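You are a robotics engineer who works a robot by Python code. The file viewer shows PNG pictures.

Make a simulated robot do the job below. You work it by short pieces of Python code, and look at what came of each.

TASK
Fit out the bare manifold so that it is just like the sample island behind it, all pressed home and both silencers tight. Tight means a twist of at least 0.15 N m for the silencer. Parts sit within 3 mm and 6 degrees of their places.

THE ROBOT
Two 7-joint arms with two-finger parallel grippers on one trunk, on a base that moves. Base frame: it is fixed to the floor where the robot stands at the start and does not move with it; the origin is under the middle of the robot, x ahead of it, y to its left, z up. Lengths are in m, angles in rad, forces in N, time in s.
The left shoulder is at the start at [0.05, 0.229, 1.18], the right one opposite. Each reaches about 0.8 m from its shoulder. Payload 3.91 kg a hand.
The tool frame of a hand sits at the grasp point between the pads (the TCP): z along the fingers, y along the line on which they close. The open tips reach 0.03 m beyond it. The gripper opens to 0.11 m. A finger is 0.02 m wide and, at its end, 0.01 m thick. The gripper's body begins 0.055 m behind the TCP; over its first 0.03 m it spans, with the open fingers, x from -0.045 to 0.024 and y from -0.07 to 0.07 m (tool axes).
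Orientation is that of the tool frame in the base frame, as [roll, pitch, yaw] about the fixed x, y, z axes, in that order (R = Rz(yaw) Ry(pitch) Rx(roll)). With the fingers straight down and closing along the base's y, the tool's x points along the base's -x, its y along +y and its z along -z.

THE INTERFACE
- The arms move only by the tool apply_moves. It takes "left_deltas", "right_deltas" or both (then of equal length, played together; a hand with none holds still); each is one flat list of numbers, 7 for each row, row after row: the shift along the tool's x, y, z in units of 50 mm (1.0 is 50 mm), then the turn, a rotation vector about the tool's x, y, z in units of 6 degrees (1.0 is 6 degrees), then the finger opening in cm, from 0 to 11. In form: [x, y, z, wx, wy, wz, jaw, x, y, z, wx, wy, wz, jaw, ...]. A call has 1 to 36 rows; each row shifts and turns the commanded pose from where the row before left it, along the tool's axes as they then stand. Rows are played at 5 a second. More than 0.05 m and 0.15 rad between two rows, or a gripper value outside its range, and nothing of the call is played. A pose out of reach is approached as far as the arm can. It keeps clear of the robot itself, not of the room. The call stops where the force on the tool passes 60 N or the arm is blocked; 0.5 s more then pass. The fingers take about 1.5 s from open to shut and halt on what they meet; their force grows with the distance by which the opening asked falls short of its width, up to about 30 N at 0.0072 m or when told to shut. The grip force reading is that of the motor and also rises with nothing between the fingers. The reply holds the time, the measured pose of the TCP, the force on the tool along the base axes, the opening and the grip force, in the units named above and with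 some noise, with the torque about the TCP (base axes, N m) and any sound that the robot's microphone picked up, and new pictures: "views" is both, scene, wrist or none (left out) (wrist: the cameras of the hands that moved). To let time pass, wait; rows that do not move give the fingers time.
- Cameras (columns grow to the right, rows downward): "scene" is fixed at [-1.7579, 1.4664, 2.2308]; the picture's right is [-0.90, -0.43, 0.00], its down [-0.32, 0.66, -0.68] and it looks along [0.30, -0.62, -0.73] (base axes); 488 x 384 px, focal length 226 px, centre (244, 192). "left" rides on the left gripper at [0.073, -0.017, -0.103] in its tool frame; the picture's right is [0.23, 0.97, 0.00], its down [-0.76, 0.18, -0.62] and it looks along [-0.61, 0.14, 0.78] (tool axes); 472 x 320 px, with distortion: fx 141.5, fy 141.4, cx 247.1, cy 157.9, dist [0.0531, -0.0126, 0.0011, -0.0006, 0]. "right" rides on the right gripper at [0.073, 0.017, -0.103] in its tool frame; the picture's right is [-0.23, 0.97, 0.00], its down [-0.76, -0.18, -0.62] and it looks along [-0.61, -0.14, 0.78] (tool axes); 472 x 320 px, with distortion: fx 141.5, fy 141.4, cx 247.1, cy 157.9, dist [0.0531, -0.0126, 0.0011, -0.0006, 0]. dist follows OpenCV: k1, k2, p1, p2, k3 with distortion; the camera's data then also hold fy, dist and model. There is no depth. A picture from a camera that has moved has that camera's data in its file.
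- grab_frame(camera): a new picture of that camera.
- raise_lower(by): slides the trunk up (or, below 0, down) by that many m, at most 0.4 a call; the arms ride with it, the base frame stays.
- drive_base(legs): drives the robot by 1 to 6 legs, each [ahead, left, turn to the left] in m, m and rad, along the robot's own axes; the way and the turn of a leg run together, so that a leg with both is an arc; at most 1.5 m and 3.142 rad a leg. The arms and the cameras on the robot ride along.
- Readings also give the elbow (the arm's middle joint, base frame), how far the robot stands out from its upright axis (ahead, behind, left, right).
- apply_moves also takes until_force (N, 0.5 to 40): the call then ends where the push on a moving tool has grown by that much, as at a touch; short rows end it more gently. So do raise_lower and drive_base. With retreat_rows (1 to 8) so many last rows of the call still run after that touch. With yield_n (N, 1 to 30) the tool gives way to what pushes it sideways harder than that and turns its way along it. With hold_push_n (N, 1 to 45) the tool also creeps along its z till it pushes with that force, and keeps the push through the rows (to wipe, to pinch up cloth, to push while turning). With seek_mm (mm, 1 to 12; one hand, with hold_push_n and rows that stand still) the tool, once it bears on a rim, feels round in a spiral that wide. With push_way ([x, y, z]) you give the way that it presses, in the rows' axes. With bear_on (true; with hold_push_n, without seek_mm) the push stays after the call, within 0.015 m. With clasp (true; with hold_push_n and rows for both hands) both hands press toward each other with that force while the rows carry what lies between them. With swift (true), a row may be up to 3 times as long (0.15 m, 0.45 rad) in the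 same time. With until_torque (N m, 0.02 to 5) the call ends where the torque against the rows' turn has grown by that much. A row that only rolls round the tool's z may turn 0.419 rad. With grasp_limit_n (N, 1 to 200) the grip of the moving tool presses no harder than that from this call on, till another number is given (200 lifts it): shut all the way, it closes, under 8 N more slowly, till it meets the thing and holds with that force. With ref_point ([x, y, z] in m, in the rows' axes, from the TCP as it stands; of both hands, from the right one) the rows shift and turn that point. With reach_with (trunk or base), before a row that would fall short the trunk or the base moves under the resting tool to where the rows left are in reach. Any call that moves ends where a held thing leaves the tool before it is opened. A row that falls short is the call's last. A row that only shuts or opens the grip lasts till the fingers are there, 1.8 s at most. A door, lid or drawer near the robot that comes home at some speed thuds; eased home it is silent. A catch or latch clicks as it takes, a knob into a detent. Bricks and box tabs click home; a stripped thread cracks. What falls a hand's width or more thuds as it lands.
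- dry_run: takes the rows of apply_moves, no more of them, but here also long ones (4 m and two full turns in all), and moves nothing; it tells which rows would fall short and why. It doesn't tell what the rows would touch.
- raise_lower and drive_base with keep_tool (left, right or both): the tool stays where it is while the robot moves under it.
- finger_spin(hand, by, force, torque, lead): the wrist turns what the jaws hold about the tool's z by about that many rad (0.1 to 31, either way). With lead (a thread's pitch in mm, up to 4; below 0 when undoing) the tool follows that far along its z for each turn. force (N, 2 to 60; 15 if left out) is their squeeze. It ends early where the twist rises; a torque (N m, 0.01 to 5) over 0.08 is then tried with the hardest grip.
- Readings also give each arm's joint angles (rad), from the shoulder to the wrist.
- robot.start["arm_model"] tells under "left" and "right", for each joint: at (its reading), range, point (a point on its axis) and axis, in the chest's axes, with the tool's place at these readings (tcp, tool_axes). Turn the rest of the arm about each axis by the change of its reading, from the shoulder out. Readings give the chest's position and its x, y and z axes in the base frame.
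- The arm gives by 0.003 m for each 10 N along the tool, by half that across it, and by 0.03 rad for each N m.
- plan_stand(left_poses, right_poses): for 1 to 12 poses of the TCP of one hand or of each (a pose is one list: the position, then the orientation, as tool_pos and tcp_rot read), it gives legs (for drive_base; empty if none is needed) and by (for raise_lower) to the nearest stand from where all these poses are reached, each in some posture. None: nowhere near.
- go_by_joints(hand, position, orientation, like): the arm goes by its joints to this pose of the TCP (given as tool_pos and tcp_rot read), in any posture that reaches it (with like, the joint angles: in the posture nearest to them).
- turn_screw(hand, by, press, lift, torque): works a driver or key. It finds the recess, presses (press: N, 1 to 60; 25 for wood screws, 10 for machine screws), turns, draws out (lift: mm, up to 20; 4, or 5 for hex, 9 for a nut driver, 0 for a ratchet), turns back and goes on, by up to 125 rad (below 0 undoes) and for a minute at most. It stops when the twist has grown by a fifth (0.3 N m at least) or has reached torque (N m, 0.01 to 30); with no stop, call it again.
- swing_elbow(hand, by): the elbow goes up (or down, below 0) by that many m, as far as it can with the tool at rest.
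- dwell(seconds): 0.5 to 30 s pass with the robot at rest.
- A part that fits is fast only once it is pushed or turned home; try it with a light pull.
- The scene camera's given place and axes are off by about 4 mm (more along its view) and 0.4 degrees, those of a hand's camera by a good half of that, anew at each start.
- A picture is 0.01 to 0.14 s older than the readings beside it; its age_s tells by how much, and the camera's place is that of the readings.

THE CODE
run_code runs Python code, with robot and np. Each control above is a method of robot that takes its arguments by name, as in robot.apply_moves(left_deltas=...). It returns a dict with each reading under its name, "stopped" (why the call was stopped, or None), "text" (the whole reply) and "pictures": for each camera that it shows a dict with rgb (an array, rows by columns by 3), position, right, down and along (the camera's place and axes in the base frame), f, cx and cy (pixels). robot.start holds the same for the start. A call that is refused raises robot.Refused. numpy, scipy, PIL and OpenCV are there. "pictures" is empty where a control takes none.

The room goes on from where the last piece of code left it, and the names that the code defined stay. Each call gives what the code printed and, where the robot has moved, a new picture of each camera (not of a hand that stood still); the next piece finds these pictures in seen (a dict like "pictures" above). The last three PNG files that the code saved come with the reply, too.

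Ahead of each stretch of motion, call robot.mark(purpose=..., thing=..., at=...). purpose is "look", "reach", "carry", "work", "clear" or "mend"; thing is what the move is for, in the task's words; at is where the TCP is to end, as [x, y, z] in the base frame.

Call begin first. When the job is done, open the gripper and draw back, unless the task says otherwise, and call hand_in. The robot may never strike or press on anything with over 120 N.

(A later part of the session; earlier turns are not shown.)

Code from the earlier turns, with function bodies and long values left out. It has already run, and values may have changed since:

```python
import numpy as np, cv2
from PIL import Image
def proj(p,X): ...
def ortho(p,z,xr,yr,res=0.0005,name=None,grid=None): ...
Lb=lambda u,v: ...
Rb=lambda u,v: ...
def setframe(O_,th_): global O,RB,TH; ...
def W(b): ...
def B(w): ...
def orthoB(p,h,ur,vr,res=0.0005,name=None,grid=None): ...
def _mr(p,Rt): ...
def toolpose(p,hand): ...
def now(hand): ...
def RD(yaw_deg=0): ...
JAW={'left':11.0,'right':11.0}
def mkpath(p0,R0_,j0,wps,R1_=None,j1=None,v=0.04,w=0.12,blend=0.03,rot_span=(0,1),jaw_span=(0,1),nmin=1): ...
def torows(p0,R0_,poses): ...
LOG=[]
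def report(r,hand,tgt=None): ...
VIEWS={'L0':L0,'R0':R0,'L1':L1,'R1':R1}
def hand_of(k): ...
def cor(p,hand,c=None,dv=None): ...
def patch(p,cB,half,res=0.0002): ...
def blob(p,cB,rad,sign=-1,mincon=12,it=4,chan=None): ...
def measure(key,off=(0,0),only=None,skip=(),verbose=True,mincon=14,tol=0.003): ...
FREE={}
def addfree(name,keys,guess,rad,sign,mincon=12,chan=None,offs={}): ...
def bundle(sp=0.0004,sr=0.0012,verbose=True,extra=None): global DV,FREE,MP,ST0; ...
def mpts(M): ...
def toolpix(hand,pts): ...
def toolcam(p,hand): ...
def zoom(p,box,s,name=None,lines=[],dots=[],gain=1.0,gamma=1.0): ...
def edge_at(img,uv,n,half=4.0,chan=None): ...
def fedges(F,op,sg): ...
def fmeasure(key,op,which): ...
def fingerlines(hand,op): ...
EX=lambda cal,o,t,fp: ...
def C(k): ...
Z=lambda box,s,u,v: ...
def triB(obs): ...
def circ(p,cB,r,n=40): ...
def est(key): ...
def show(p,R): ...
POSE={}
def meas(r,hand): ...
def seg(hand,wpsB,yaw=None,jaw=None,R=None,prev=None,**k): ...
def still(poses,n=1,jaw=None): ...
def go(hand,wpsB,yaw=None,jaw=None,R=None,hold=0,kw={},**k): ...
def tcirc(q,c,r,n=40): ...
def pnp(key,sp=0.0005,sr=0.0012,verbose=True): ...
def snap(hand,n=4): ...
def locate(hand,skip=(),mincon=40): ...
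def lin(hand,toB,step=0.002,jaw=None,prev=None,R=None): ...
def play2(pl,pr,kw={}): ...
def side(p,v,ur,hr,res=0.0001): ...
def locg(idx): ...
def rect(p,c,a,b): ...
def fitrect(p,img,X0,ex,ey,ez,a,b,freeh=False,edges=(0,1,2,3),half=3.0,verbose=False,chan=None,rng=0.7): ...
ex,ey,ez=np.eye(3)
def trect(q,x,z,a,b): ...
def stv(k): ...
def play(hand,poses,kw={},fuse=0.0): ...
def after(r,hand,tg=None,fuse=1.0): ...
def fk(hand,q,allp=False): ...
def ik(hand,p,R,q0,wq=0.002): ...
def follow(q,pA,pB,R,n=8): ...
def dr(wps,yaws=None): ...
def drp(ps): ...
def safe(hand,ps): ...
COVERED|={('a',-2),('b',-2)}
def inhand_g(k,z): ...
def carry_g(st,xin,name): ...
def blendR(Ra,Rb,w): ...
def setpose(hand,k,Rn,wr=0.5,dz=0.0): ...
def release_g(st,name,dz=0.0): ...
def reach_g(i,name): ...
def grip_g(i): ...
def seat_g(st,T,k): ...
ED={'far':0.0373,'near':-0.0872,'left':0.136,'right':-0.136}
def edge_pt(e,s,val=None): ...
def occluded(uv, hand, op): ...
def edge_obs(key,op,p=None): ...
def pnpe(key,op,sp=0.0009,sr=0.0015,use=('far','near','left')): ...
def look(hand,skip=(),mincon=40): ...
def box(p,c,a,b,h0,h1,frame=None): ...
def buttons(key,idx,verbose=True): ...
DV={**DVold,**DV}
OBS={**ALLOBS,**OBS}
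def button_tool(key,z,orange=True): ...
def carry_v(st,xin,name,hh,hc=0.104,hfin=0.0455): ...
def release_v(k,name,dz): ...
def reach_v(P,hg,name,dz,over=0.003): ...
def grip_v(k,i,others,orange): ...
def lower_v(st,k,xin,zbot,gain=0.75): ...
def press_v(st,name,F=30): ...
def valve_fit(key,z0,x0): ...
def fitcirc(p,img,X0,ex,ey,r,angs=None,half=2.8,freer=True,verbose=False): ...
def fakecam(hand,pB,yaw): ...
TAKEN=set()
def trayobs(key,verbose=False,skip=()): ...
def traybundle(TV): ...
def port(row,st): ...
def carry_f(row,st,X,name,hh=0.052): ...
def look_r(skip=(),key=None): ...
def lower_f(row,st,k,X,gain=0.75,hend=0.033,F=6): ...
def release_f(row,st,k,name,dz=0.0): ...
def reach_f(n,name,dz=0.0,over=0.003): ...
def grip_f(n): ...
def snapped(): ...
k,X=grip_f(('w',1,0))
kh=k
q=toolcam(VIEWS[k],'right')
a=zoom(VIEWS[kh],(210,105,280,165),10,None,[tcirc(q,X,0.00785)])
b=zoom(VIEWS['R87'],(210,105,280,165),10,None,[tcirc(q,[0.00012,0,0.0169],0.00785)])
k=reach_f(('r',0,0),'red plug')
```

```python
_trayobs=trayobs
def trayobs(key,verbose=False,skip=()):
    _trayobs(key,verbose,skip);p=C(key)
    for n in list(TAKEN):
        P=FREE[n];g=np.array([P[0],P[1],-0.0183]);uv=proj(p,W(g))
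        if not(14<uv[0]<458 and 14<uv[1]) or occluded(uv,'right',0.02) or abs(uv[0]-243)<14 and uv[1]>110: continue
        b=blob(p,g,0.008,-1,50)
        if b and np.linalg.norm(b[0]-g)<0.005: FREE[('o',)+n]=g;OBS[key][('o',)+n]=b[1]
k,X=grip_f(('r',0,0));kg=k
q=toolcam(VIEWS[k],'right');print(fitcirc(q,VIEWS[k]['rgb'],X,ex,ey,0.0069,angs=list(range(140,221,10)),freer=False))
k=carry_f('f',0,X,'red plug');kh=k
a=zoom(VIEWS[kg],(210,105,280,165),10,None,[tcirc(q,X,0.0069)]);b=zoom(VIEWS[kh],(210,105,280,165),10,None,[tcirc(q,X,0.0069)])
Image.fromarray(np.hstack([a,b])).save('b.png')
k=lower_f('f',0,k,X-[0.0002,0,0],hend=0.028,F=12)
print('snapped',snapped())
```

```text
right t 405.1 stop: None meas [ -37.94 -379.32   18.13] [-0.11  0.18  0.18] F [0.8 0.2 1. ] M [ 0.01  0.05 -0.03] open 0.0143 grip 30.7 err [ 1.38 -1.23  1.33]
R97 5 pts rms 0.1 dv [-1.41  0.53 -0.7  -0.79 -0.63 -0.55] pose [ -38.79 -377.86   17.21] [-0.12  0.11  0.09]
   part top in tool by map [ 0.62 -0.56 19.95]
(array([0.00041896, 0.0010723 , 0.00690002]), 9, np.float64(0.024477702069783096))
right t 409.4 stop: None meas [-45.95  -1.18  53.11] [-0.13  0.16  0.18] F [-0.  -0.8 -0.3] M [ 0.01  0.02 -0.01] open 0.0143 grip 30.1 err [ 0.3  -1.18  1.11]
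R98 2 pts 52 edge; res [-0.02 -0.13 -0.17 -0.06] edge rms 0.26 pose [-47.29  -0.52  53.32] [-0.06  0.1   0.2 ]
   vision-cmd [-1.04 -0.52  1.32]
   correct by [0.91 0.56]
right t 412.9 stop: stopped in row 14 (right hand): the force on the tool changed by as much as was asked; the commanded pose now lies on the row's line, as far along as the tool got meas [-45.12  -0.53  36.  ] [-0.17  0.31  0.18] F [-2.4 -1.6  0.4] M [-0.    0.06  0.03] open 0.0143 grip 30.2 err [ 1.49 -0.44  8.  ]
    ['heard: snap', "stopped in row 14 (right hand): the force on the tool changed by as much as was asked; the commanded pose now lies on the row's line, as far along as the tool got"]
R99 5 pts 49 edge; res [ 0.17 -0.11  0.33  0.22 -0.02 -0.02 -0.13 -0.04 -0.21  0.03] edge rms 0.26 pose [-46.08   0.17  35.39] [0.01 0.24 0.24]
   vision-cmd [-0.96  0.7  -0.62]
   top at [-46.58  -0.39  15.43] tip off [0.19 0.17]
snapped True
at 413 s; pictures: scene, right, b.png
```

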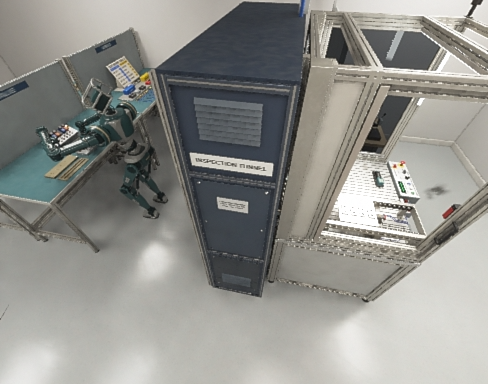

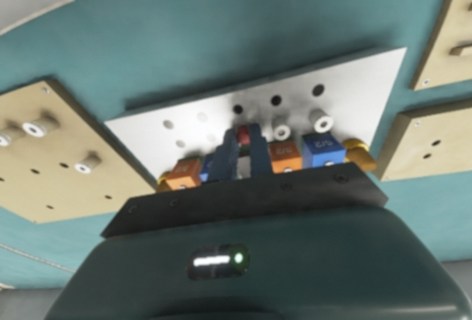

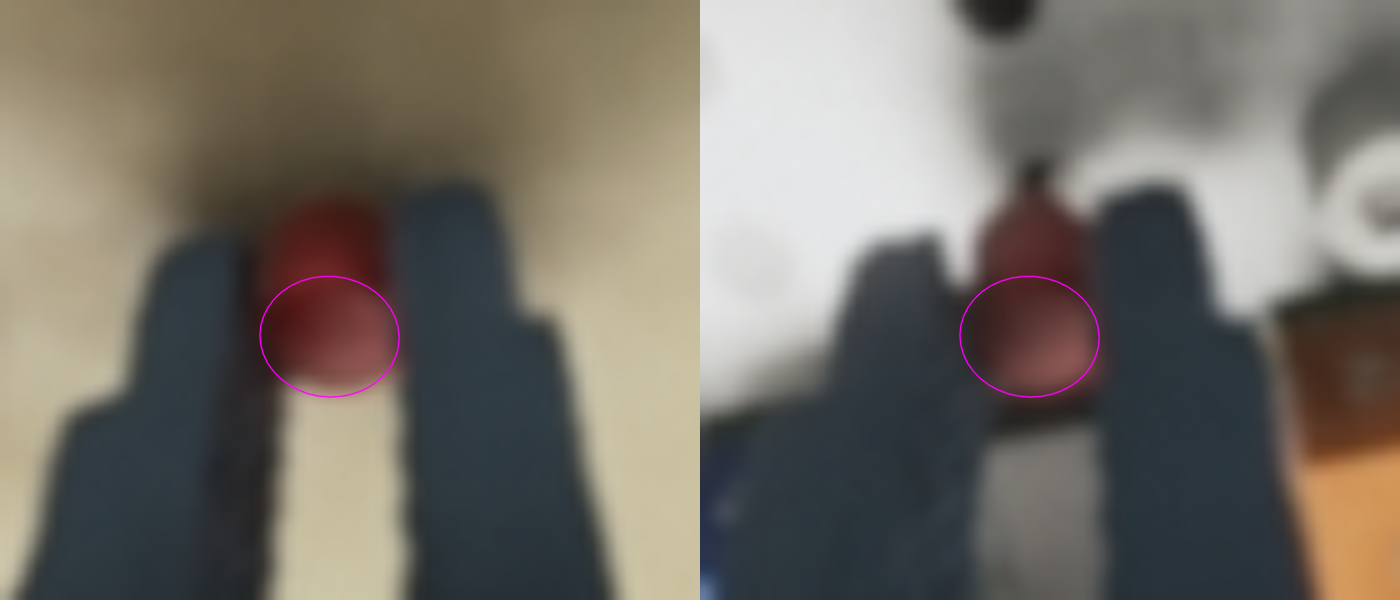

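```python
k=release_f('f',0,k,'red plug')
def do_f(n,row,st,name):
    k=reach_f(n,name)
    k,X=grip_f(n);kg=k
    k=carry_f(row,st,X,name,hh=0.0515);kh=k
    q=toolcam(VIEWS[k],'right');r0=0.00785 if n[0]=='w' else 0.0069
    k=lower_f(row,st,k,X-[0.0001,0,0],hend=0.028,F=12)
    Image.fromarray(np.hstack([zoom(VIEWS[kk],(205,85,285,165),6,None,[tcirc(q,X,r0)]) for kk in(kg,kh,k)])).save('b.png')
    print('snapped',snapped());return k,X
k,X=do_f(('w',0,0),'f',-1,'white fitting')
```

```text
right t 413.4 stop: None meas [-45.69  -0.05  35.72] [-0.04 -0.04 -0.16] F [-0.3 -0.3  0.3] M [-0.03 -0.   -0.03] open 0.0241 grip 0.1 err [ 0.39 -0.22  0.34]
R100 5 pts 49 edge; res [ 0.12 -0.07  0.32  0.21 -0.03 -0.18 -0.13 -0.01 -0.24  0.03] edge rms 0.25 pose [-46.06   0.05  35.35] [ 0.11 -0.06 -0.16]
   vision-cmd [ 0.02 -0.11 -0.03]
right t 416.3 stop: None meas [ -40.71 -211.39   18.56] [-0.19 -0.11 -0.09] F [ 0.1  0.3 -0.4] M [-0.01 -0.01  0.  ] open 0.025 grip 0.0 err [-1.05 -2.08 -1.24]
R101 5 pts rms 0.124 dv [ 0.63  0.07  0.24  0.49 -0.62 -0.91] pose [ -40.44 -210.65   18.41] [-0.15 -0.09 -0.19]
   vision-cmd [-0.78 -1.34 -1.39]
right t 417.7 stop: None meas [ -39.4  -209.63   18.  ] [-0.23 -0.1  -0.18] F [0.9 0.7 0.4] M [-0.03 -0.    0.  ] open 0.0148 grip 29.8 err [0.49 0.08 1.2 ]
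R102 5 pts rms 0.149 dv [ 0.35  0.42 -1.29  1.26 -0.5  -0.07] pose [ -39.19 -209.41   17.47] [-0.19 -0.06 -0.22]
   part top in tool by map [ 0.48  0.16 17.22]
right t 420.6 stop: None meas [-45.84 -36.57  51.72] [-0.23 -0.11 -0.11] F [ 0.5 -0.4  0.4] M [-0.02 -0.01  0.01] open 0.0148 grip 29.5 err [0.54 0.37 0.22]
R103 4 pts 52 edge; res [-0.02  0.04  0.03 -0.17 -0.02 -0.01 -0.18 -0.06] edge rms 0.15 pose [-45.51 -36.5   51.64] [-0.13 -0.07 -0.11]
   vision-cmd [0.87 0.45 0.14]
   correct by [-1.03 -0.35]
right t 423.7 stop: stopped in row 13 (right hand): the force on the tool changed by as much as was asked; the commanded pose now lies on the row's line, as far along as the tool got meas [-45.11 -37.59  36.51] [-0.18 -0.15 -0.19] F [-0.5 -1.   0.7] M [-0.   -0.02 -0.03] open 0.0148 grip 29.7 err [ 1.16 -0.82  8.51]
    ['heard: snap', "stopped in row 13 (right hand): the force on the tool changed by as much as was asked; the commanded pose now lies on the row's line, as far along as the tool got"]
R104 4 pts 50 edge; res [ 0.17 -0.06  0.03 -0.06 -0.12  0.07 -0.2  -0.07] edge rms 0.26 pose [-46.64 -36.94  36.43] [-0.08 -0.16 -0.13]
   vision-cmd [-1.53  0.65 -0.08]
   top at [-46.98 -36.8   19.21] tip off [-0.04 -0.05]
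snapped True
at 424 s; pictures: scene, right, b.png
```

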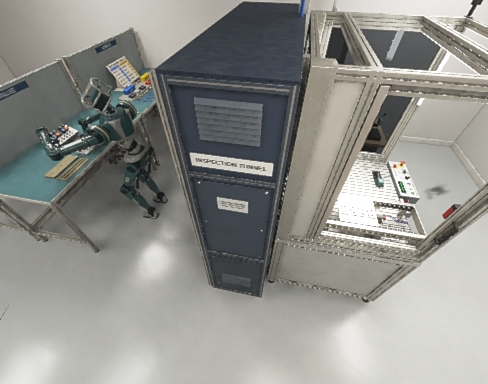

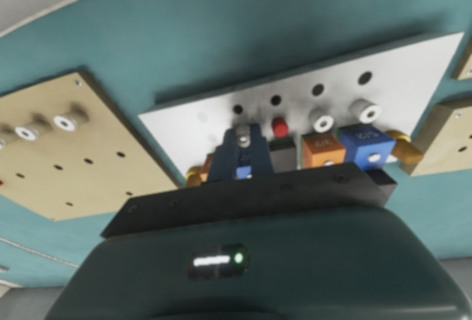

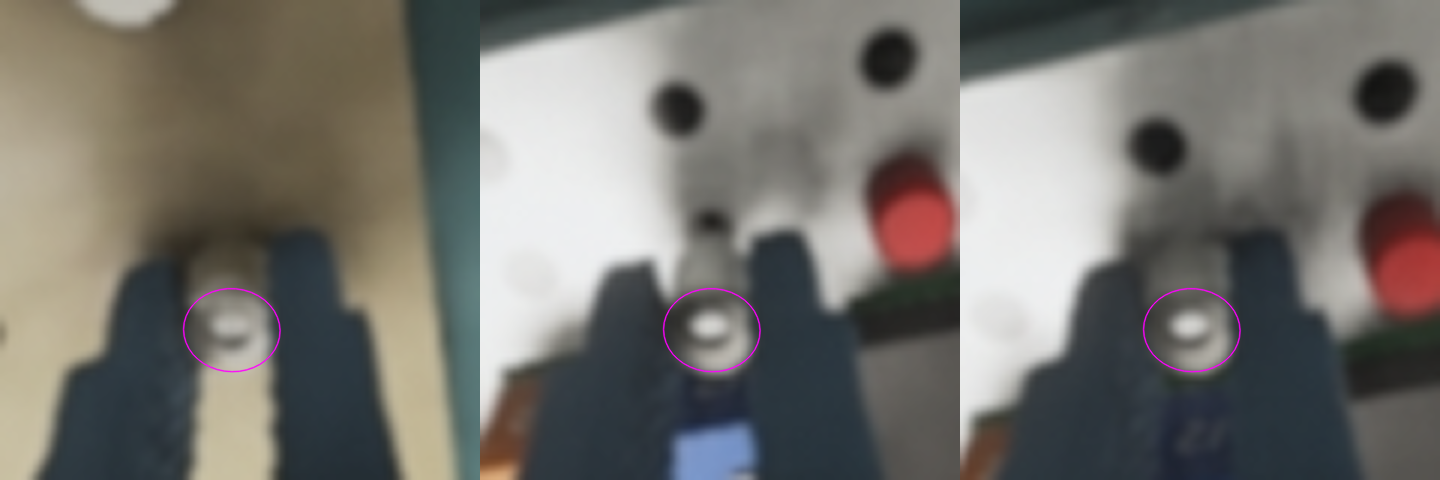

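```python
k=release_f('f',-1,k,'white fitting')
k,X=do_f(('r',1,0),'f',-2,'red plug')
```

```text
right t 424.3 stop: None meas [-45.95 -37.57  37.31] [ 0.33 -0.01 -0.18] F [ 0.4  0.7 -0.4] M [-0.02  0.04  0.01] open 0.0235 grip 0.0 err [ 0.69 -0.63  0.88]
R105 4 pts 50 edge; res [ 0.11 -0.17  0.05 -0.04 -0.12  0.05 -0.21 -0.08] edge rms 0.19 pose [-46.58 -37.15  36.51] [ 0.42 -0.04 -0.13]
   vision-cmd [ 0.07 -0.21  0.07]
right t 428.6 stop: None meas [ -39.17 -429.59   20.69] [-0.2  -0.01 -0.08] F [-0.1 -0.2  0. ] M [-0.    0.02  0.01] open 0.0253 grip 0.1 err [ 0.12 -1.71  0.89]
  drop [('r', 0, 1)]
R106 4 pts rms 0.09 dv [-0.46  1.79  0.79 -0.63 -0.18  0.32] pose [ -39.29 -427.08   21.13] [-0.22 -0.02 -0.16]
   vision-cmd [-0.    0.8   1.33]
right t 430.3 stop: None meas [ -38.68 -428.73   15.39] [ 0.16  0.16 -0.08] F [-1.  -1.5  1.1] M [-0.04  0.02 -0.02] open 0.0141 grip 29.4 err [ 0.61 -1.09 -1.41]
R107 4 pts rms 0.091 dv [-0.84 -0.07  0.3  -0.22 -0.34  0.37] pose [ -39.13 -427.89   15.33] [ 0.16  0.2  -0.1 ]
   part top in tool by map [ 0.1  -0.04 18.07]
right t 434.4 stop: None meas [-46.61 -75.35  49.72] [ 0.29  0.12 -0.08] F [ 0.8 -0.2 -1. ] M [0.01 0.01 0.02] open 0.0141 grip 29.3 err [ 0.16 -1.45 -1.78]
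R108 5 pts 48 edge; res [-0.01  0.01  0.05 -0.1  -0.02 -0.07 -0.02 -0.05 -0.1  -0.13] edge rms 0.56 pose [-47.36 -74.69  50.93] [ 0.37  0.09 -0.03]
   vision-cmd [-0.59 -0.79 -0.57]
   correct by [0.56 0.53]
right t 437.3 stop: None meas [-46.34 -74.77  33.16] [-0.   -0.23 -0.14] F [0.4 1.7 9.3] M [0.09 0.03 0.  ] open 0.0141 grip 29.7 err [ 0.6  -0.47  5.16]
    ['heard: snap']
R109 5 pts 38 edge; res [ 0.22 -0.1  -0.05 -0.01 -0.13  0.09 -0.02 -0.07  0.09 -0.17] edge rms 0.49 pose [-46.76 -73.73  33.05] [ 0.01 -0.11 -0.05]
   vision-cmd [0.18 0.57 5.05]
   top at [-46.72 -73.77  14.98] tip off [0.19 0.17]
snapped True
at 437 s; pictures: scene, right, b.png
```

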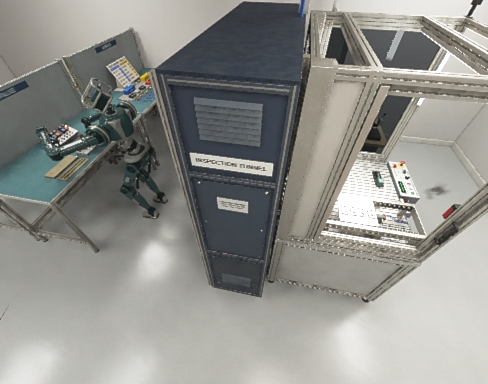

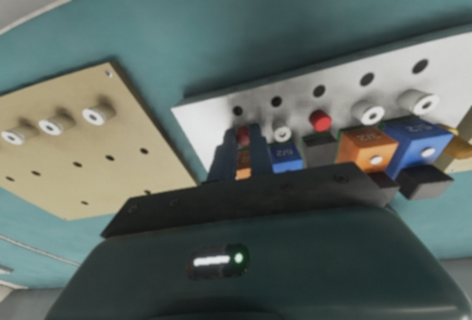

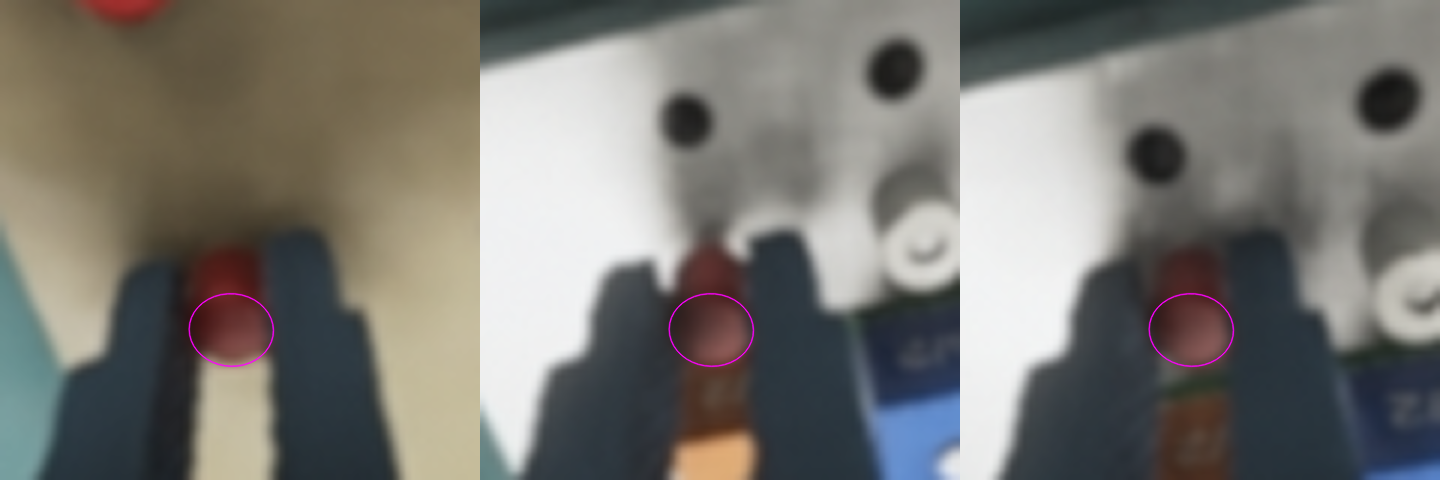

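```python
PLACED={('f',2):'w',('f',1):'w',('f',0):'r',('f',-1):'w'}
def partobs(key,verbose=False,add=True):
    p=C(key);out={}
    for (row,st),ty in PLACED.items():
        nm=('p',row,st);g=FREE.get(nm,np.r_[port(row,st),0.0189 if ty=='w' else 0.0153]);uv=proj(p,W(g))
        if not(14<uv[0]<458 and 14<uv[1]<158) or 212<uv[0]<275: continue
        r0=0.00785 if ty=='w' else 0.0069
        f=fitcirc(p,VIEWS[key]['rgb'],W(g),RB[:,0],RB[:,1],r0)
        if f and f[2]<0.22 and np.hypot(*f[0][:2])<0.003 and abs(f[0][2]-r0)<0.0005:
            out[nm]=f[0]
            if add and nm in FREE: OBS[key][nm]=proj(p,W(g+[f[0][0],f[0][1],0]))
        if verbose and f: print(key,nm,(f[0]*1000).round(2),round(f[2],2))
    return out
for kk in ['R99','R103','R104','R108','R109']: partobs(kk,True,False)
k=release_f('f',-2,k,'red plug',dz=-0.005);PLACED[('f',-2)]='r'
k=reach_f(('w',2,1),'white fitting',dz=-0.005)
```

```text
R99 ('p', 'f', 2) [ 0.37 -0.09  7.72] 0.07
R99 ('p', 'f', 1) [0.22 0.03 7.78] 0.07
R99 ('p', 'f', -1) [-0.8  -0.03  8.33] 0.23
R103 ('p', 'f', 2) [ 0.54 -0.33  7.73] 0.08
R103 ('p', 'f', 1) [0.33 0.02 7.88] 0.08
R103 ('p', 'f', 0) [ 0.71 -0.15  6.83] 0.11
R104 ('p', 'f', 2) [ 0.3  -0.26  7.72] 0.11
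R104 ('p', 'f', 1) [0.44 0.02 7.85] 0.07
R104 ('p', 'f', 0) [ 0.51 -0.04  6.8 ] 0.11
R108 ('p', 'f', 2) [ 0.08 -0.31  7.84] 0.1
R108 ('p', 'f', 1) [ 0.28 -0.18  7.88] 0.09
R108 ('p', 'f', 0) [ 0.38 -0.13  6.88] 0.07
R108 ('p', 'f', -1) [0.35 0.08 7.75] 0.07
R109 ('p', 'f', 2) [ 0.12 -0.63  7.77] 0.09
R109 ('p', 'f', 1) [ 0.15 -0.28  7.92] 0.1
R109 ('p', 'f', 0) [ 0.5  -0.16  6.84] 0.11
R109 ('p', 'f', -1) [0.27 0.3  7.8 ] 0.09
right t 438.3 stop: None meas [-46.44 -74.84  33.03] [ 0.07 -0.18 -0.14] F [-0.4 -0.6 -0.3] M [0.02 0.04 0.01] open 0.0244 grip 0.0 err [ 0.32 -1.11 -0.02]
R110 5 pts 38 edge; res [ 0.14 -0.02 -0.05  0.01 -0.1   0.06 -0.01 -0.08  0.07 -0.16] edge rms 0.49 pose [-46.86 -73.87  33.  ] [ 0.02 -0.07 -0.06]
   vision-cmd [-0.1  -0.14 -0.05]
right t 441.6 stop: None meas [ -93.59 -309.13   19.72] [-0.11 -0.16 -0.06] F [-0.5  1.2 -0.5] M [-0.02 -0.   -0.02] open 0.0253 grip 0.0 err [ 0.64 -0.45 -0.08]
R111 4 pts rms 0.072 dv [-0.29  1.05  0.54  0.22  0.05  0.19] pose [ -92.84 -308.18   20.23] [-0.11 -0.15 -0.01]
   vision-cmd [1.39 0.5  0.43]
at 442 s; pictures: scene, right
```

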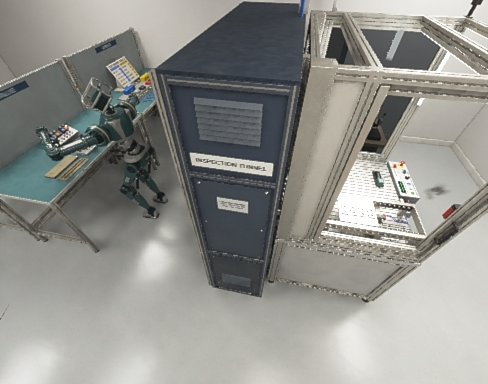

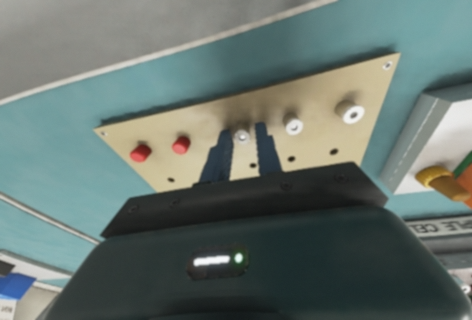

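```python
def addp(row,st,ty):
    PLACED[(row,st)]=ty;FREE[('p',row,st)]=np.r_[port(row,st),0.0194 if ty=='w' else 0.0160]
for (row,st),ty in list(PLACED.items()): addp(row,st,ty)
def look_r(skip=(),key=None):
    key=key or snap('right')
    measure(key,skip=set(skip)|COVERED,verbose=False,mincon=22)
    pnp(key,verbose=False);pnpe(key,0.015,use=('near','left','right'))
    partobs(key);pnp(key,sp=0.001,verbose=False);t,Rt=pnpe(key,0.015,use=('near','left','right'));print('   vision-cmd',((B(t)-B(POSE['right'][0]))*1000).round(2))
    return key
def rest_f(n,row,st,name):
    k,X=grip_f(n);kg=k
    k=carry_f(row,st,X,name,hh=0.0515);kh=k
    q=toolcam(VIEWS[k],'right');r0=0.00785 if n[0]=='w' else 0.0069
    k=lower_f(row,st,k,X-[0.0001,0,0],hend=0.026,F=12)
    Image.fromarray(np.hstack([zoom(VIEWS[kk],(205,85,285,165),6,None,[tcirc(q,X,r0)]) for kk in(kg,kh,k)])).save('b.png')
    print('snapped',snapped());return k,X
k,X=rest_f(('w',2,1),'n',-2,'white fitting')
```

```text
right t 443.0 stop: None meas [ -94.63 -309.23   17.6 ] [-0.12 -0.14 -0.1 ] F [-0.1 -0.2 -0.4] M [-0.02 -0.03  0.  ] open 0.0145 grip 30.5 err [-0.82 -0.7   0.8 ]
R112 3 pts rms 0.086 dv [-0.19  0.81 -0.39  0.15  0.02  1.22] pose [ -94.49 -308.32   17.05] [-0.15 -0.11 -0.04]
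   part top in tool by map [-0.23 -0.31 16.8 ]
right t 446.3 stop: None meas [-72.47 -75.17  51.9 ] [ 0.22 -0.03 -0.06] F [-0.1 -0.5 -0.1] M [ 0.02 -0.01  0.  ] open 0.0145 grip 30.3 err [-1.43 -1.27  0.4 ]
R113 4 pts 46 edge; res [-0.03 -0.2   0.01 -0.24 -0.06 -0.16 -0.07 -0.22] edge rms 0.13 pose [-71.84 -74.52  52.08] [ 0.18 -0.02 -0.03]
R113 5 pts 47 edge; res [-0.01 -0.18  0.03 -0.22 -0.04 -0.14 -0.06 -0.2  -0.1  -0.15] edge rms 0.13 pose [-71.82 -74.55  51.97] [ 0.21 -0.02 -0.01]
   vision-cmd [-0.78 -0.65  0.47]
   correct by [0.66 0.5 ]
right t 449.5 stop: stopped in row 14 (right hand): the force on the tool changed by as much as was asked; the commanded pose now lies on the row's line, as far along as the tool got meas [-72.06 -73.63  35.8 ] [ 0.26 -0.15 -0.01] F [0.8 0.9 1.9] M [ 0.01 -0.07  0.  ] open 0.0145 grip 30.0 err [-0.74  0.55  9.8 ]
    ['heard: snap', "stopped in row 14 (right hand): the force on the tool changed by as much as was asked; the commanded pose now lies on the row's line, as far along as the tool got"]
R114 4 pts 40 edge; res [-0.05 -0.18  0.01 -0.23 -0.05 -0.17 -0.05 -0.24] edge rms 0.16 pose [-71.07 -73.9   35.78] [ 0.23 -0.14  0.  ]
R114 4 pts 40 edge; res [-0.07 -0.17 -0.01 -0.22 -0.07 -0.18  0.02 -0.1 ] edge rms 0.15 pose [-71.06 -73.88  35.72] [ 0.24 -0.14 -0.  ]
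   vision-cmd [ 0.99 -0.26 -0.08]
   top at [-70.69 -74.12  18.92] tip off [0.18 0.19]
snapped True
at 450 s; pictures: scene, right, b.png
```

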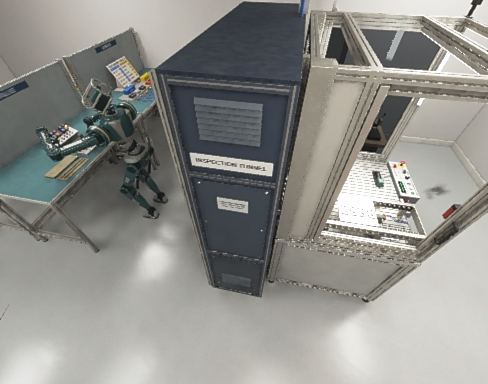

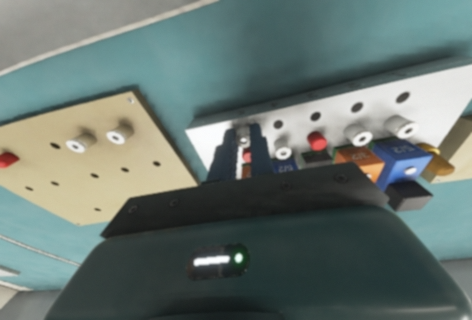

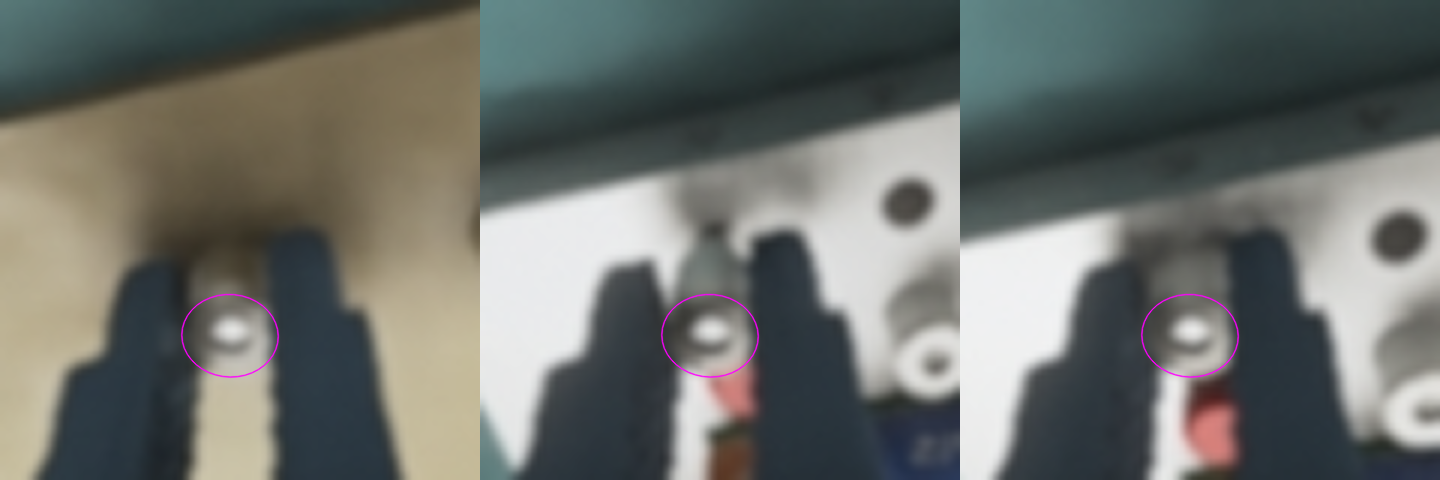

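```python
ED['near']=-0.08702
k=release_f('n',-2,k,'white fitting');addp('n',-2,'w')
k=reach_f(('w',1,1),'white fitting')
k,X=rest_f(('w',1,1),'n',-1,'white fitting')
```

```text
right t 450.2 stop: None meas [-71.71 -74.81  34.92] [-0.37  0.25  0.  ] F [-0.1  0.3  0.6] M [-0.02  0.   -0.01] open 0.0233 grip 0.3 err [-0.64 -0.93 -0.8 ]
R115 4 pts 39 edge; res [-0.   -0.05  0.02 -0.03 -0.    0.03 -0.07 -0.01] edge rms 0.15 pose [-72.48 -74.87  35.28] [-0.32  0.18  0.03]
R115 5 pts 39 edge; res [-0.02 -0.05  0.   -0.03 -0.02  0.03 -0.07 -0.01  0.08  0.03] edge rms 0.15 pose [-72.48 -74.84  35.29] [-0.33  0.18  0.03]
   vision-cmd [-1.41 -0.96 -0.43]
right t 453.1 stop: None meas [ -93.81 -259.38   19.3 ] [-0.06  0.05  0.12] F [0.1 0.3 1.3] M [-0.01 -0.01  0.03] open 0.0252 grip 0.0 err [ 0.44 -0.29 -0.5 ]
R116 3 pts rms 0.14 dv [ 0.22  1.2  -0.21 -0.36 -0.08 -0.07] pose [ -93.29 -258.22   19.53] [-0.04  0.09  0.16]
   vision-cmd [ 0.95  0.88 -0.27]
right t 454.2 stop: None meas [ -93.41 -260.23   17.43] [-0.1   0.03  0.11] F [ 0.7  0.2 -0.2] M [-0.03 -0.    0.01] open 0.0145 grip 30.2 err [ 0.54 -1.4   0.63]
R117 3 pts rms 0.162 dv [-0.14  0.32 -0.42 -0.83 -0.18  0.5 ] pose [ -94.11 -259.5    17.18] [-0.09  0.06  0.16]
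   part top in tool by map [ 0.12  0.43 16.93]
right t 457.4 stop: None meas [-71.3  -37.96  51.84] [-0.1   0.01  0.09] F [-0.4  0.1 -0.2] M [-0.01 -0.06  0.  ] open 0.0145 grip 30.2 err [-0.61 -1.01  0.34]
R118 3 pts 47 edge; res [ 0.02 -0.02  0.01 -0.04 -0.15  0.03] edge rms 0.11 pose [-71.31 -37.13  52.01] [-0.    0.02  0.12]
R118 5 pts 47 edge; res [-0.03 -0.02 -0.06 -0.04 -0.23  0.04  0.15  0.02  0.07  0.03] edge rms 0.1 pose [-71.33 -37.05  52.09] [-0.03  0.01  0.12]
   vision-cmd [-0.64 -0.1   0.59]
   correct by [0.55 0.12]
right t 460.7 stop: stopped in row 14 (right hand): the force on the tool changed by as much as was asked; the commanded pose now lies on the row's line, as far along as the tool got meas [-70.15 -37.31  35.2 ] [-0.08  0.01  0.12] F [0.1 0.3 1.3] M [0.02 0.05 0.  ] open 0.0145 grip 29.9 err [ 0.77 -0.36  9.2 ]
    ['heard: snap', "stopped in row 14 (right hand): the force on the tool changed by as much as was asked; the commanded pose now lies on the row's line, as far along as the tool got"]
R119 3 pts 45 edge; res [ 0.01 -0.07  0.01 -0.03 -0.16  0.02] edge rms 0.12 pose [-70.46 -36.96  35.62] [0.02 0.   0.15]
R119 5 pts 45 edge; res [-0.05 -0.03 -0.   -0.01 -0.13  0.02  0.02  0.12  0.08 -0.1 ] edge rms 0.16 pose [-70.36 -36.89  35.35] [ 0.06 -0.02  0.16]
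   vision-cmd [-0.21  0.42  0.14]
   top at [-70.37 -36.45  18.41] tip off [0.45 0.1 ]
snapped True
at 461 s; pictures: scene, right, b.png
```

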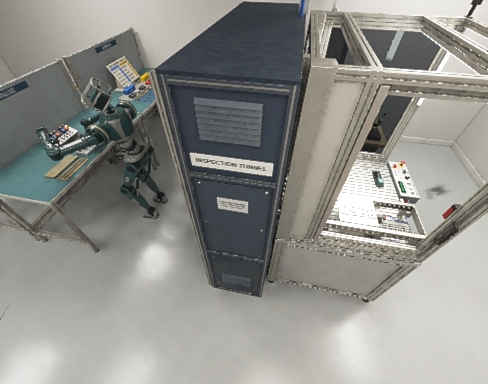

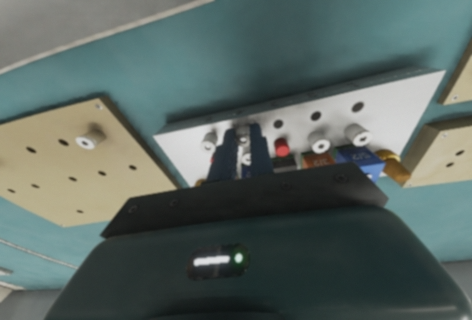

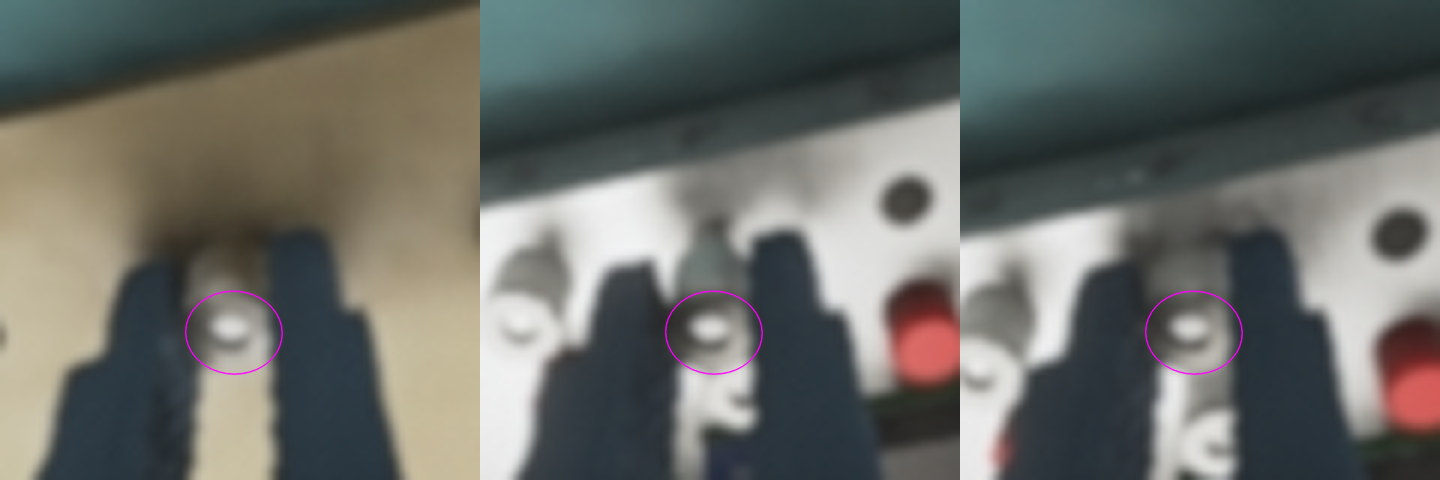

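```python
def trayobs(key,verbose=False,skip=()):
    _trayobs(key,verbose,skip);p=C(key)
    for n in list(TAKEN):
        P=FREE[n];g=np.array([P[0],P[1],-0.0183]);uv=proj(p,W(g))
        if not(14<uv[0]<458 and 14<uv[1]): continue
        if uv[1]>195-(uv[0]-130)*0.149-9 or (uv[1]>108 and 205-(uv[1]-108)*0.25<uv[0]<272+(uv[1]-108)*0.25): continue
        b=blob(p,g,0.008,-1,50)
        if b and np.linalg.norm(b[0]-g)<0.005: FREE[('o',)+n]=g;OBS[key][('o',)+n]=b[1]
k=release_f('n',-1,k,'white fitting');addp('n',-1,'w')
k=reach_f(('r',1,1),'red plug')
k,X=rest_f(('r',1,1),'n',0,'red plug')
```

```text
right t 461.3 stop: None meas [-69.74 -38.2   35.54] [-0.04  0.05  0.1 ] F [-0.4  0.1  0.2] M [-0.01 -0.04  0.01] open 0.0235 grip 0.0 err [ 0.62 -1.31  0.19]
R120 3 pts 45 edge; res [ 0.02 -0.05  0.01 -0.02 -0.16  0.01] edge rms 0.12 pose [-70.29 -38.05  35.57] [0.04 0.08 0.18]
R120 6 pts 45 edge; res [-0.05 -0.06 -0.08 -0.02 -0.25  0.02  0.25  0.08  0.03 -0.    0.08  0.16] edge rms 0.1 pose [-70.29 -37.96  35.65] [0.01 0.09 0.18]
   vision-cmd [ 0.07 -1.07  0.3 ]
right t 465.6 stop: None meas [ -93.89 -427.51   18.9 ] [-0.19 -0.27  0.24] F [0.6 0.3 0.4] M [0.   0.   0.01] open 0.0255 grip 0.1 err [ 0.14  0.32 -0.9 ]
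R121 6 pts rms 0.07 dv [-0.32  0.54  0.17  0.08 -0.28 -0.76] pose [ -94.39 -425.85   19.21] [-0.17 -0.28  0.19]
   vision-cmd [-0.35  1.98 -0.59]
right t 466.9 stop: None meas [ -93.58 -430.34   17.01] [-0.19  0.26 -0.29] F [ 0.5 -0.4  0.6] M [ 0.01  0.02 -0.01] open 0.0142 grip 29.6 err [ 0.56 -3.1   0.21]
R122 6 pts rms 0.087 dv [-0.57  1.89 -1.1  -0.15 -0.47  0.25] pose [ -93.64 -427.88   16.36] [-0.25  0.26 -0.36]
   part top in tool by map [ 0.31  0.14 19.1 ]
right t 471.6 stop: None meas [-69.93  -2.15  52.09] [0.18 0.23 0.17] F [-0.1 -0.1 -0.4] M [ 0.    0.   -0.02] open 0.0142 grip 30.3 err [ 0.56 -2.15  0.59]
R123 2 pts 46 edge; res [-0.    0.   -0.08 -0.03] edge rms 0.12 pose [-70.26  -1.05  52.58] [0.16 0.23 0.17]
R123 5 pts 46 edge; res [-0.01 -0.01 -0.13 -0.04  0.31  0.   -0.08  0.04  0.02  0.04] edge rms 0.11 pose [-70.32  -1.05  52.77] [0.15 0.23 0.17]
   vision-cmd [ 0.18 -1.05  1.27]
   correct by [-0.1   0.94]
right t 475.1 stop: stopped in row 15 (right hand): the force on the tool changed by as much as was asked; the commanded pose now lies on the row's line, as far along as the tool got meas [-69.95  -0.09  34.16] [ 0.04 -0.15 -0.28] F [-0.4 -0.3  0.2] M [0.04 0.02 0.  ] open 0.0142 grip 29.7 err [0.45 0.25 8.16]
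    ['heard: snap', "stopped in row 15 (right hand): the force on the tool changed by as much as was asked; the commanded pose now lies on the row's line, as far along as the tool got"]
R124 2 pts 43 edge; res [-0.   -0.05 -0.1  -0.05] edge rms 0.16 pose [-70.64  -0.02  34.58] [ 0.11 -0.19 -0.28]
R124 5 pts 43 edge; res [-0.11 -0.01 -0.18 -0.01  0.32 -0.04 -0.11 -0.03  0.15  0.2 ] edge rms 0.17 pose [-70.57   0.12  34.45] [ 0.1  -0.19 -0.27]
   vision-cmd [-0.62  0.2   0.29]
   top at [-70.72   0.28  15.35] tip off [0.16 0.19]
snapped True
at 475 s; pictures: scene, right, b.png
```

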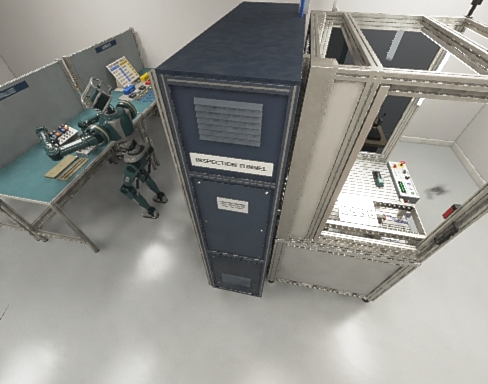

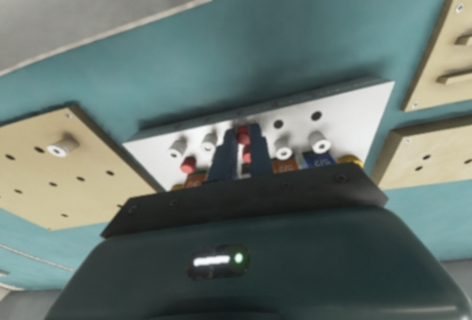

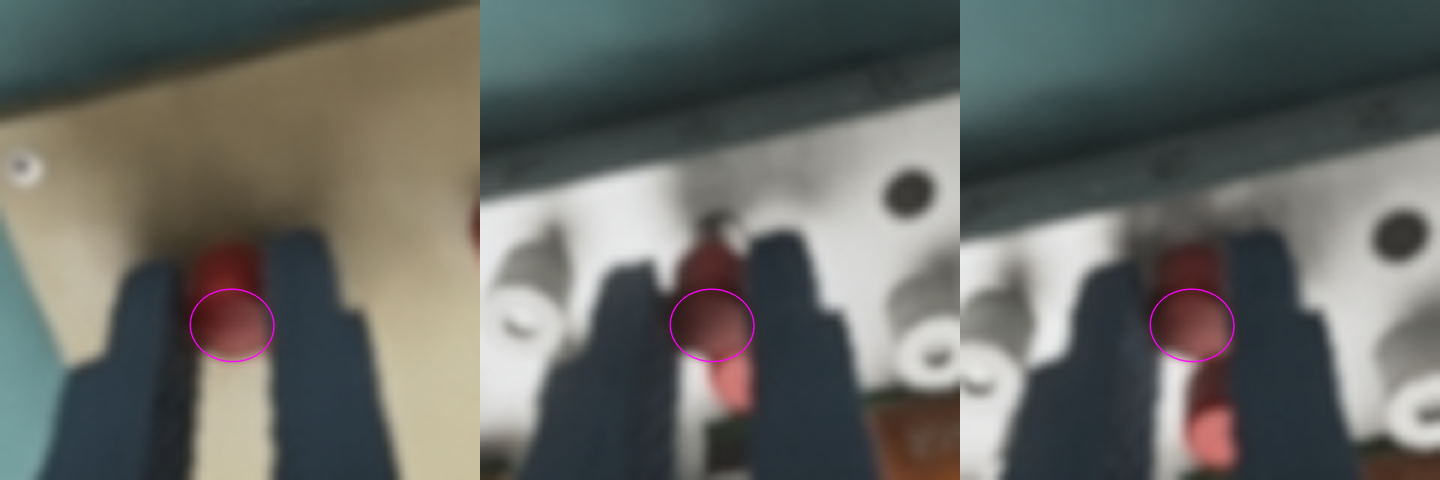

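```python
k=release_f('n',0,k,'red plug');addp('n',0,'r')
k=reach_f(('r',0,1),'red plug')
k,X=rest_f(('r',0,1),'n',1,'red plug')
```

```text
right t 475.7 stop: None meas [-70.46  -2.14  34.09] [ 0.   -0.21 -0.27] F [ 0.2 -0.5  0.1] M [ 0.06  0.02 -0.01] open 0.0239 grip 0.1 err [ 0.11 -2.26 -0.36]
R125 2 pts 43 edge; res [ 0.01 -0.06 -0.1  -0.03] edge rms 0.13 pose [-70.6   -1.06  34.76] [ 0.08 -0.3  -0.29]
R125 5 pts 43 edge; res [-0.11 -0.03 -0.19  0.    0.37 -0.02 -0.06 -0.12  0.09  0.57] edge rms 0.12 pose [-70.54  -0.91  34.66] [ 0.05 -0.29 -0.29]
   vision-cmd [ 0.03 -1.03  0.21]
right t 480.0 stop: None meas [ -93.14 -377.66   19.71] [ 0.06 -0.01 -0.2 ] F [ 0.1 -0.9  0.3] M [ 0.01  0.01 -0.04] open 0.025 grip 0.1 err [ 0.73  0.87 -0.09]
R126 7 pts rms 0.102 dv [-0.45 -0.03 -0.45 -0.35 -1.07 -0.34] pose [ -92.33 -376.98   19.32] [ 0.06 -0.01 -0.22]
   vision-cmd [ 1.54  1.55 -0.48]
right t 481.3 stop: None meas [ -93.47 -379.92   16.41] [-0.03 -0.02 -0.21] F [-0.1 -0.6 -0.3] M [-0.01  0.03  0.03] open 0.0141 grip 29.7 err [-0.06 -1.85 -0.39]
R127 5 pts rms 0.067 dv [-0.22  0.96  0.81  0.04 -0.23 -0.07] pose [ -93.58 -378.58   16.68] [-0.1  -0.   -0.22]
   part top in tool by map [ 0.29  0.08 19.42]
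right t 485.8 stop: None meas [-71.72  35.12  52.46] [-0.01 -0.13 -0.23] F [-0.  -0.5  0.7] M [-0.01  0.    0.02] open 0.014 grip 29.8 err [-1.2  -1.83  0.96]
R128 1 pts 43 edge; res [-0.09 -0.04] edge rms 0.11 pose [-72.12  35.45  52.83] [-0.04 -0.08 -0.18]
R128 2 pts 43 edge; res [-0.03 -0.06 -0.07  0.  ] edge rms 0.13 pose [-72.14  35.36  52.87] [-0.03 -0.08 -0.18]
   vision-cmd [-1.62 -1.59  1.37]
   correct by [1.47 1.61]
right t 489.2 stop: stopped in row 14 (right hand): the force on the tool changed by as much as was asked; the commanded pose now lies on the row's line, as far along as the tool got meas [-70.57  37.38  35.08] [ 0.09 -0.14 -0.03] F [ 0.9 -0.   0.2] M [-0.03  0.02  0.05] open 0.014 grip 30.2 err [0.47 0.81 9.08]
    ['heard: snap', "stopped in row 14 (right hand): the force on the tool changed by as much as was asked; the commanded pose now lies on the row's line, as far along as the tool got"]
R129 1 pts 41 edge; res [-0.05 -0.09] edge rms 0.08 pose [-70.68  36.94  35.43] [-0.01 -0.1  -0.03]
R129 3 pts 41 edge; res [-0.16 -0.   -0.03 -0.09  0.08  0.3 ] edge rms 0.12 pose [-70.39  37.14  34.75] [-0.   -0.09 -0.02]
   vision-cmd [ 0.18 -0.24 -0.32]
   top at [-70.55  37.22  15.33] tip off [0.29 0.19]
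snapped True
at 489 s; pictures: scene, right, b.png
```

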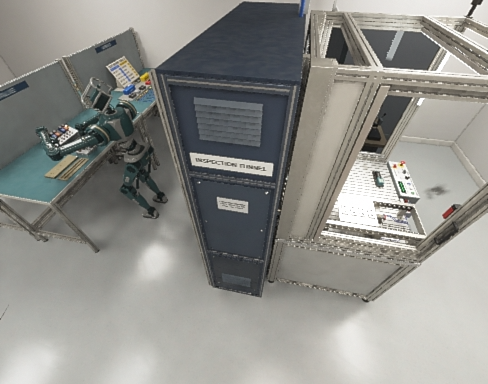

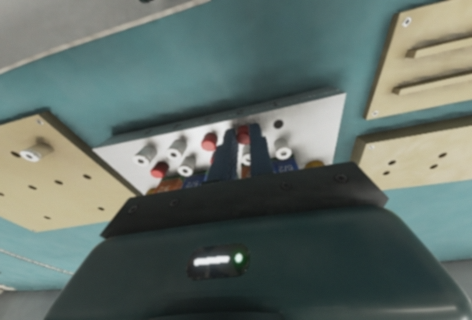

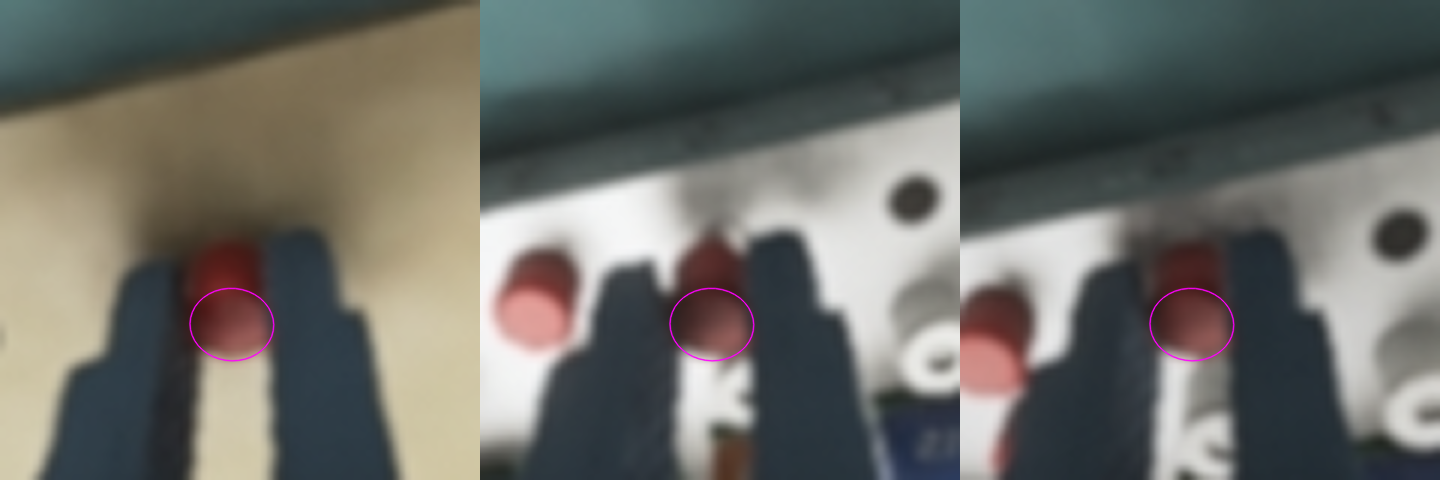

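```python
k=release_f('n',1,k,'red plug');addp('n',1,'r')
k=reach_f(('w',0,1),'white fitting')
print(B(POSE['right'][0]), FREE[('w',0,1)])
Image.fromarray(zoom(VIEWS[k],(175,65,315,185),6,None,[])).save('a.png')
```

```text
right t 489.7 stop: None meas [-70.74  36.95  34.38] [0.   0.18 0.04] F [-0.  -0.5  0. ] M [-0.01  0.01 -0.02] open 0.0241 grip 0.0 err [-0.35 -0.19 -0.37]
R130 1 pts 41 edge; res [-0.08 -0.06] edge rms 0.13 pose [-71.45  36.73  34.91] [-0.02  0.2   0.03]
R130 2 pts 41 edge; res [-0.02 -0.07 -0.11 -0.03] edge rms 0.15 pose [-71.43  36.66  34.84] [-0.01  0.2   0.03]
   vision-cmd [-1.04 -0.48  0.09]
right t 493.0 stop: None meas [ -93.29 -208.8    18.86] [0.11 0.06 0.04] F [-0.7 -0.8  0.4] M [-0.03  0.02 -0.02] open 0.0251 grip 0.1 err [ 0.98  0.53 -0.94]
R131 3 pts rms 0.08 dv [ 0.42  0.27 -0.6   0.2   0.02  0.72] pose [ -92.84 -208.36   18.77] [0.09 0.05 0.05]
   vision-cmd [ 1.43  0.96 -1.03]
[-0.09284114 -0.20836379  0.01876739] [-0.09426925 -0.2093268   0.00024398]
at 493 s; pictures: scene, right, a.png
```

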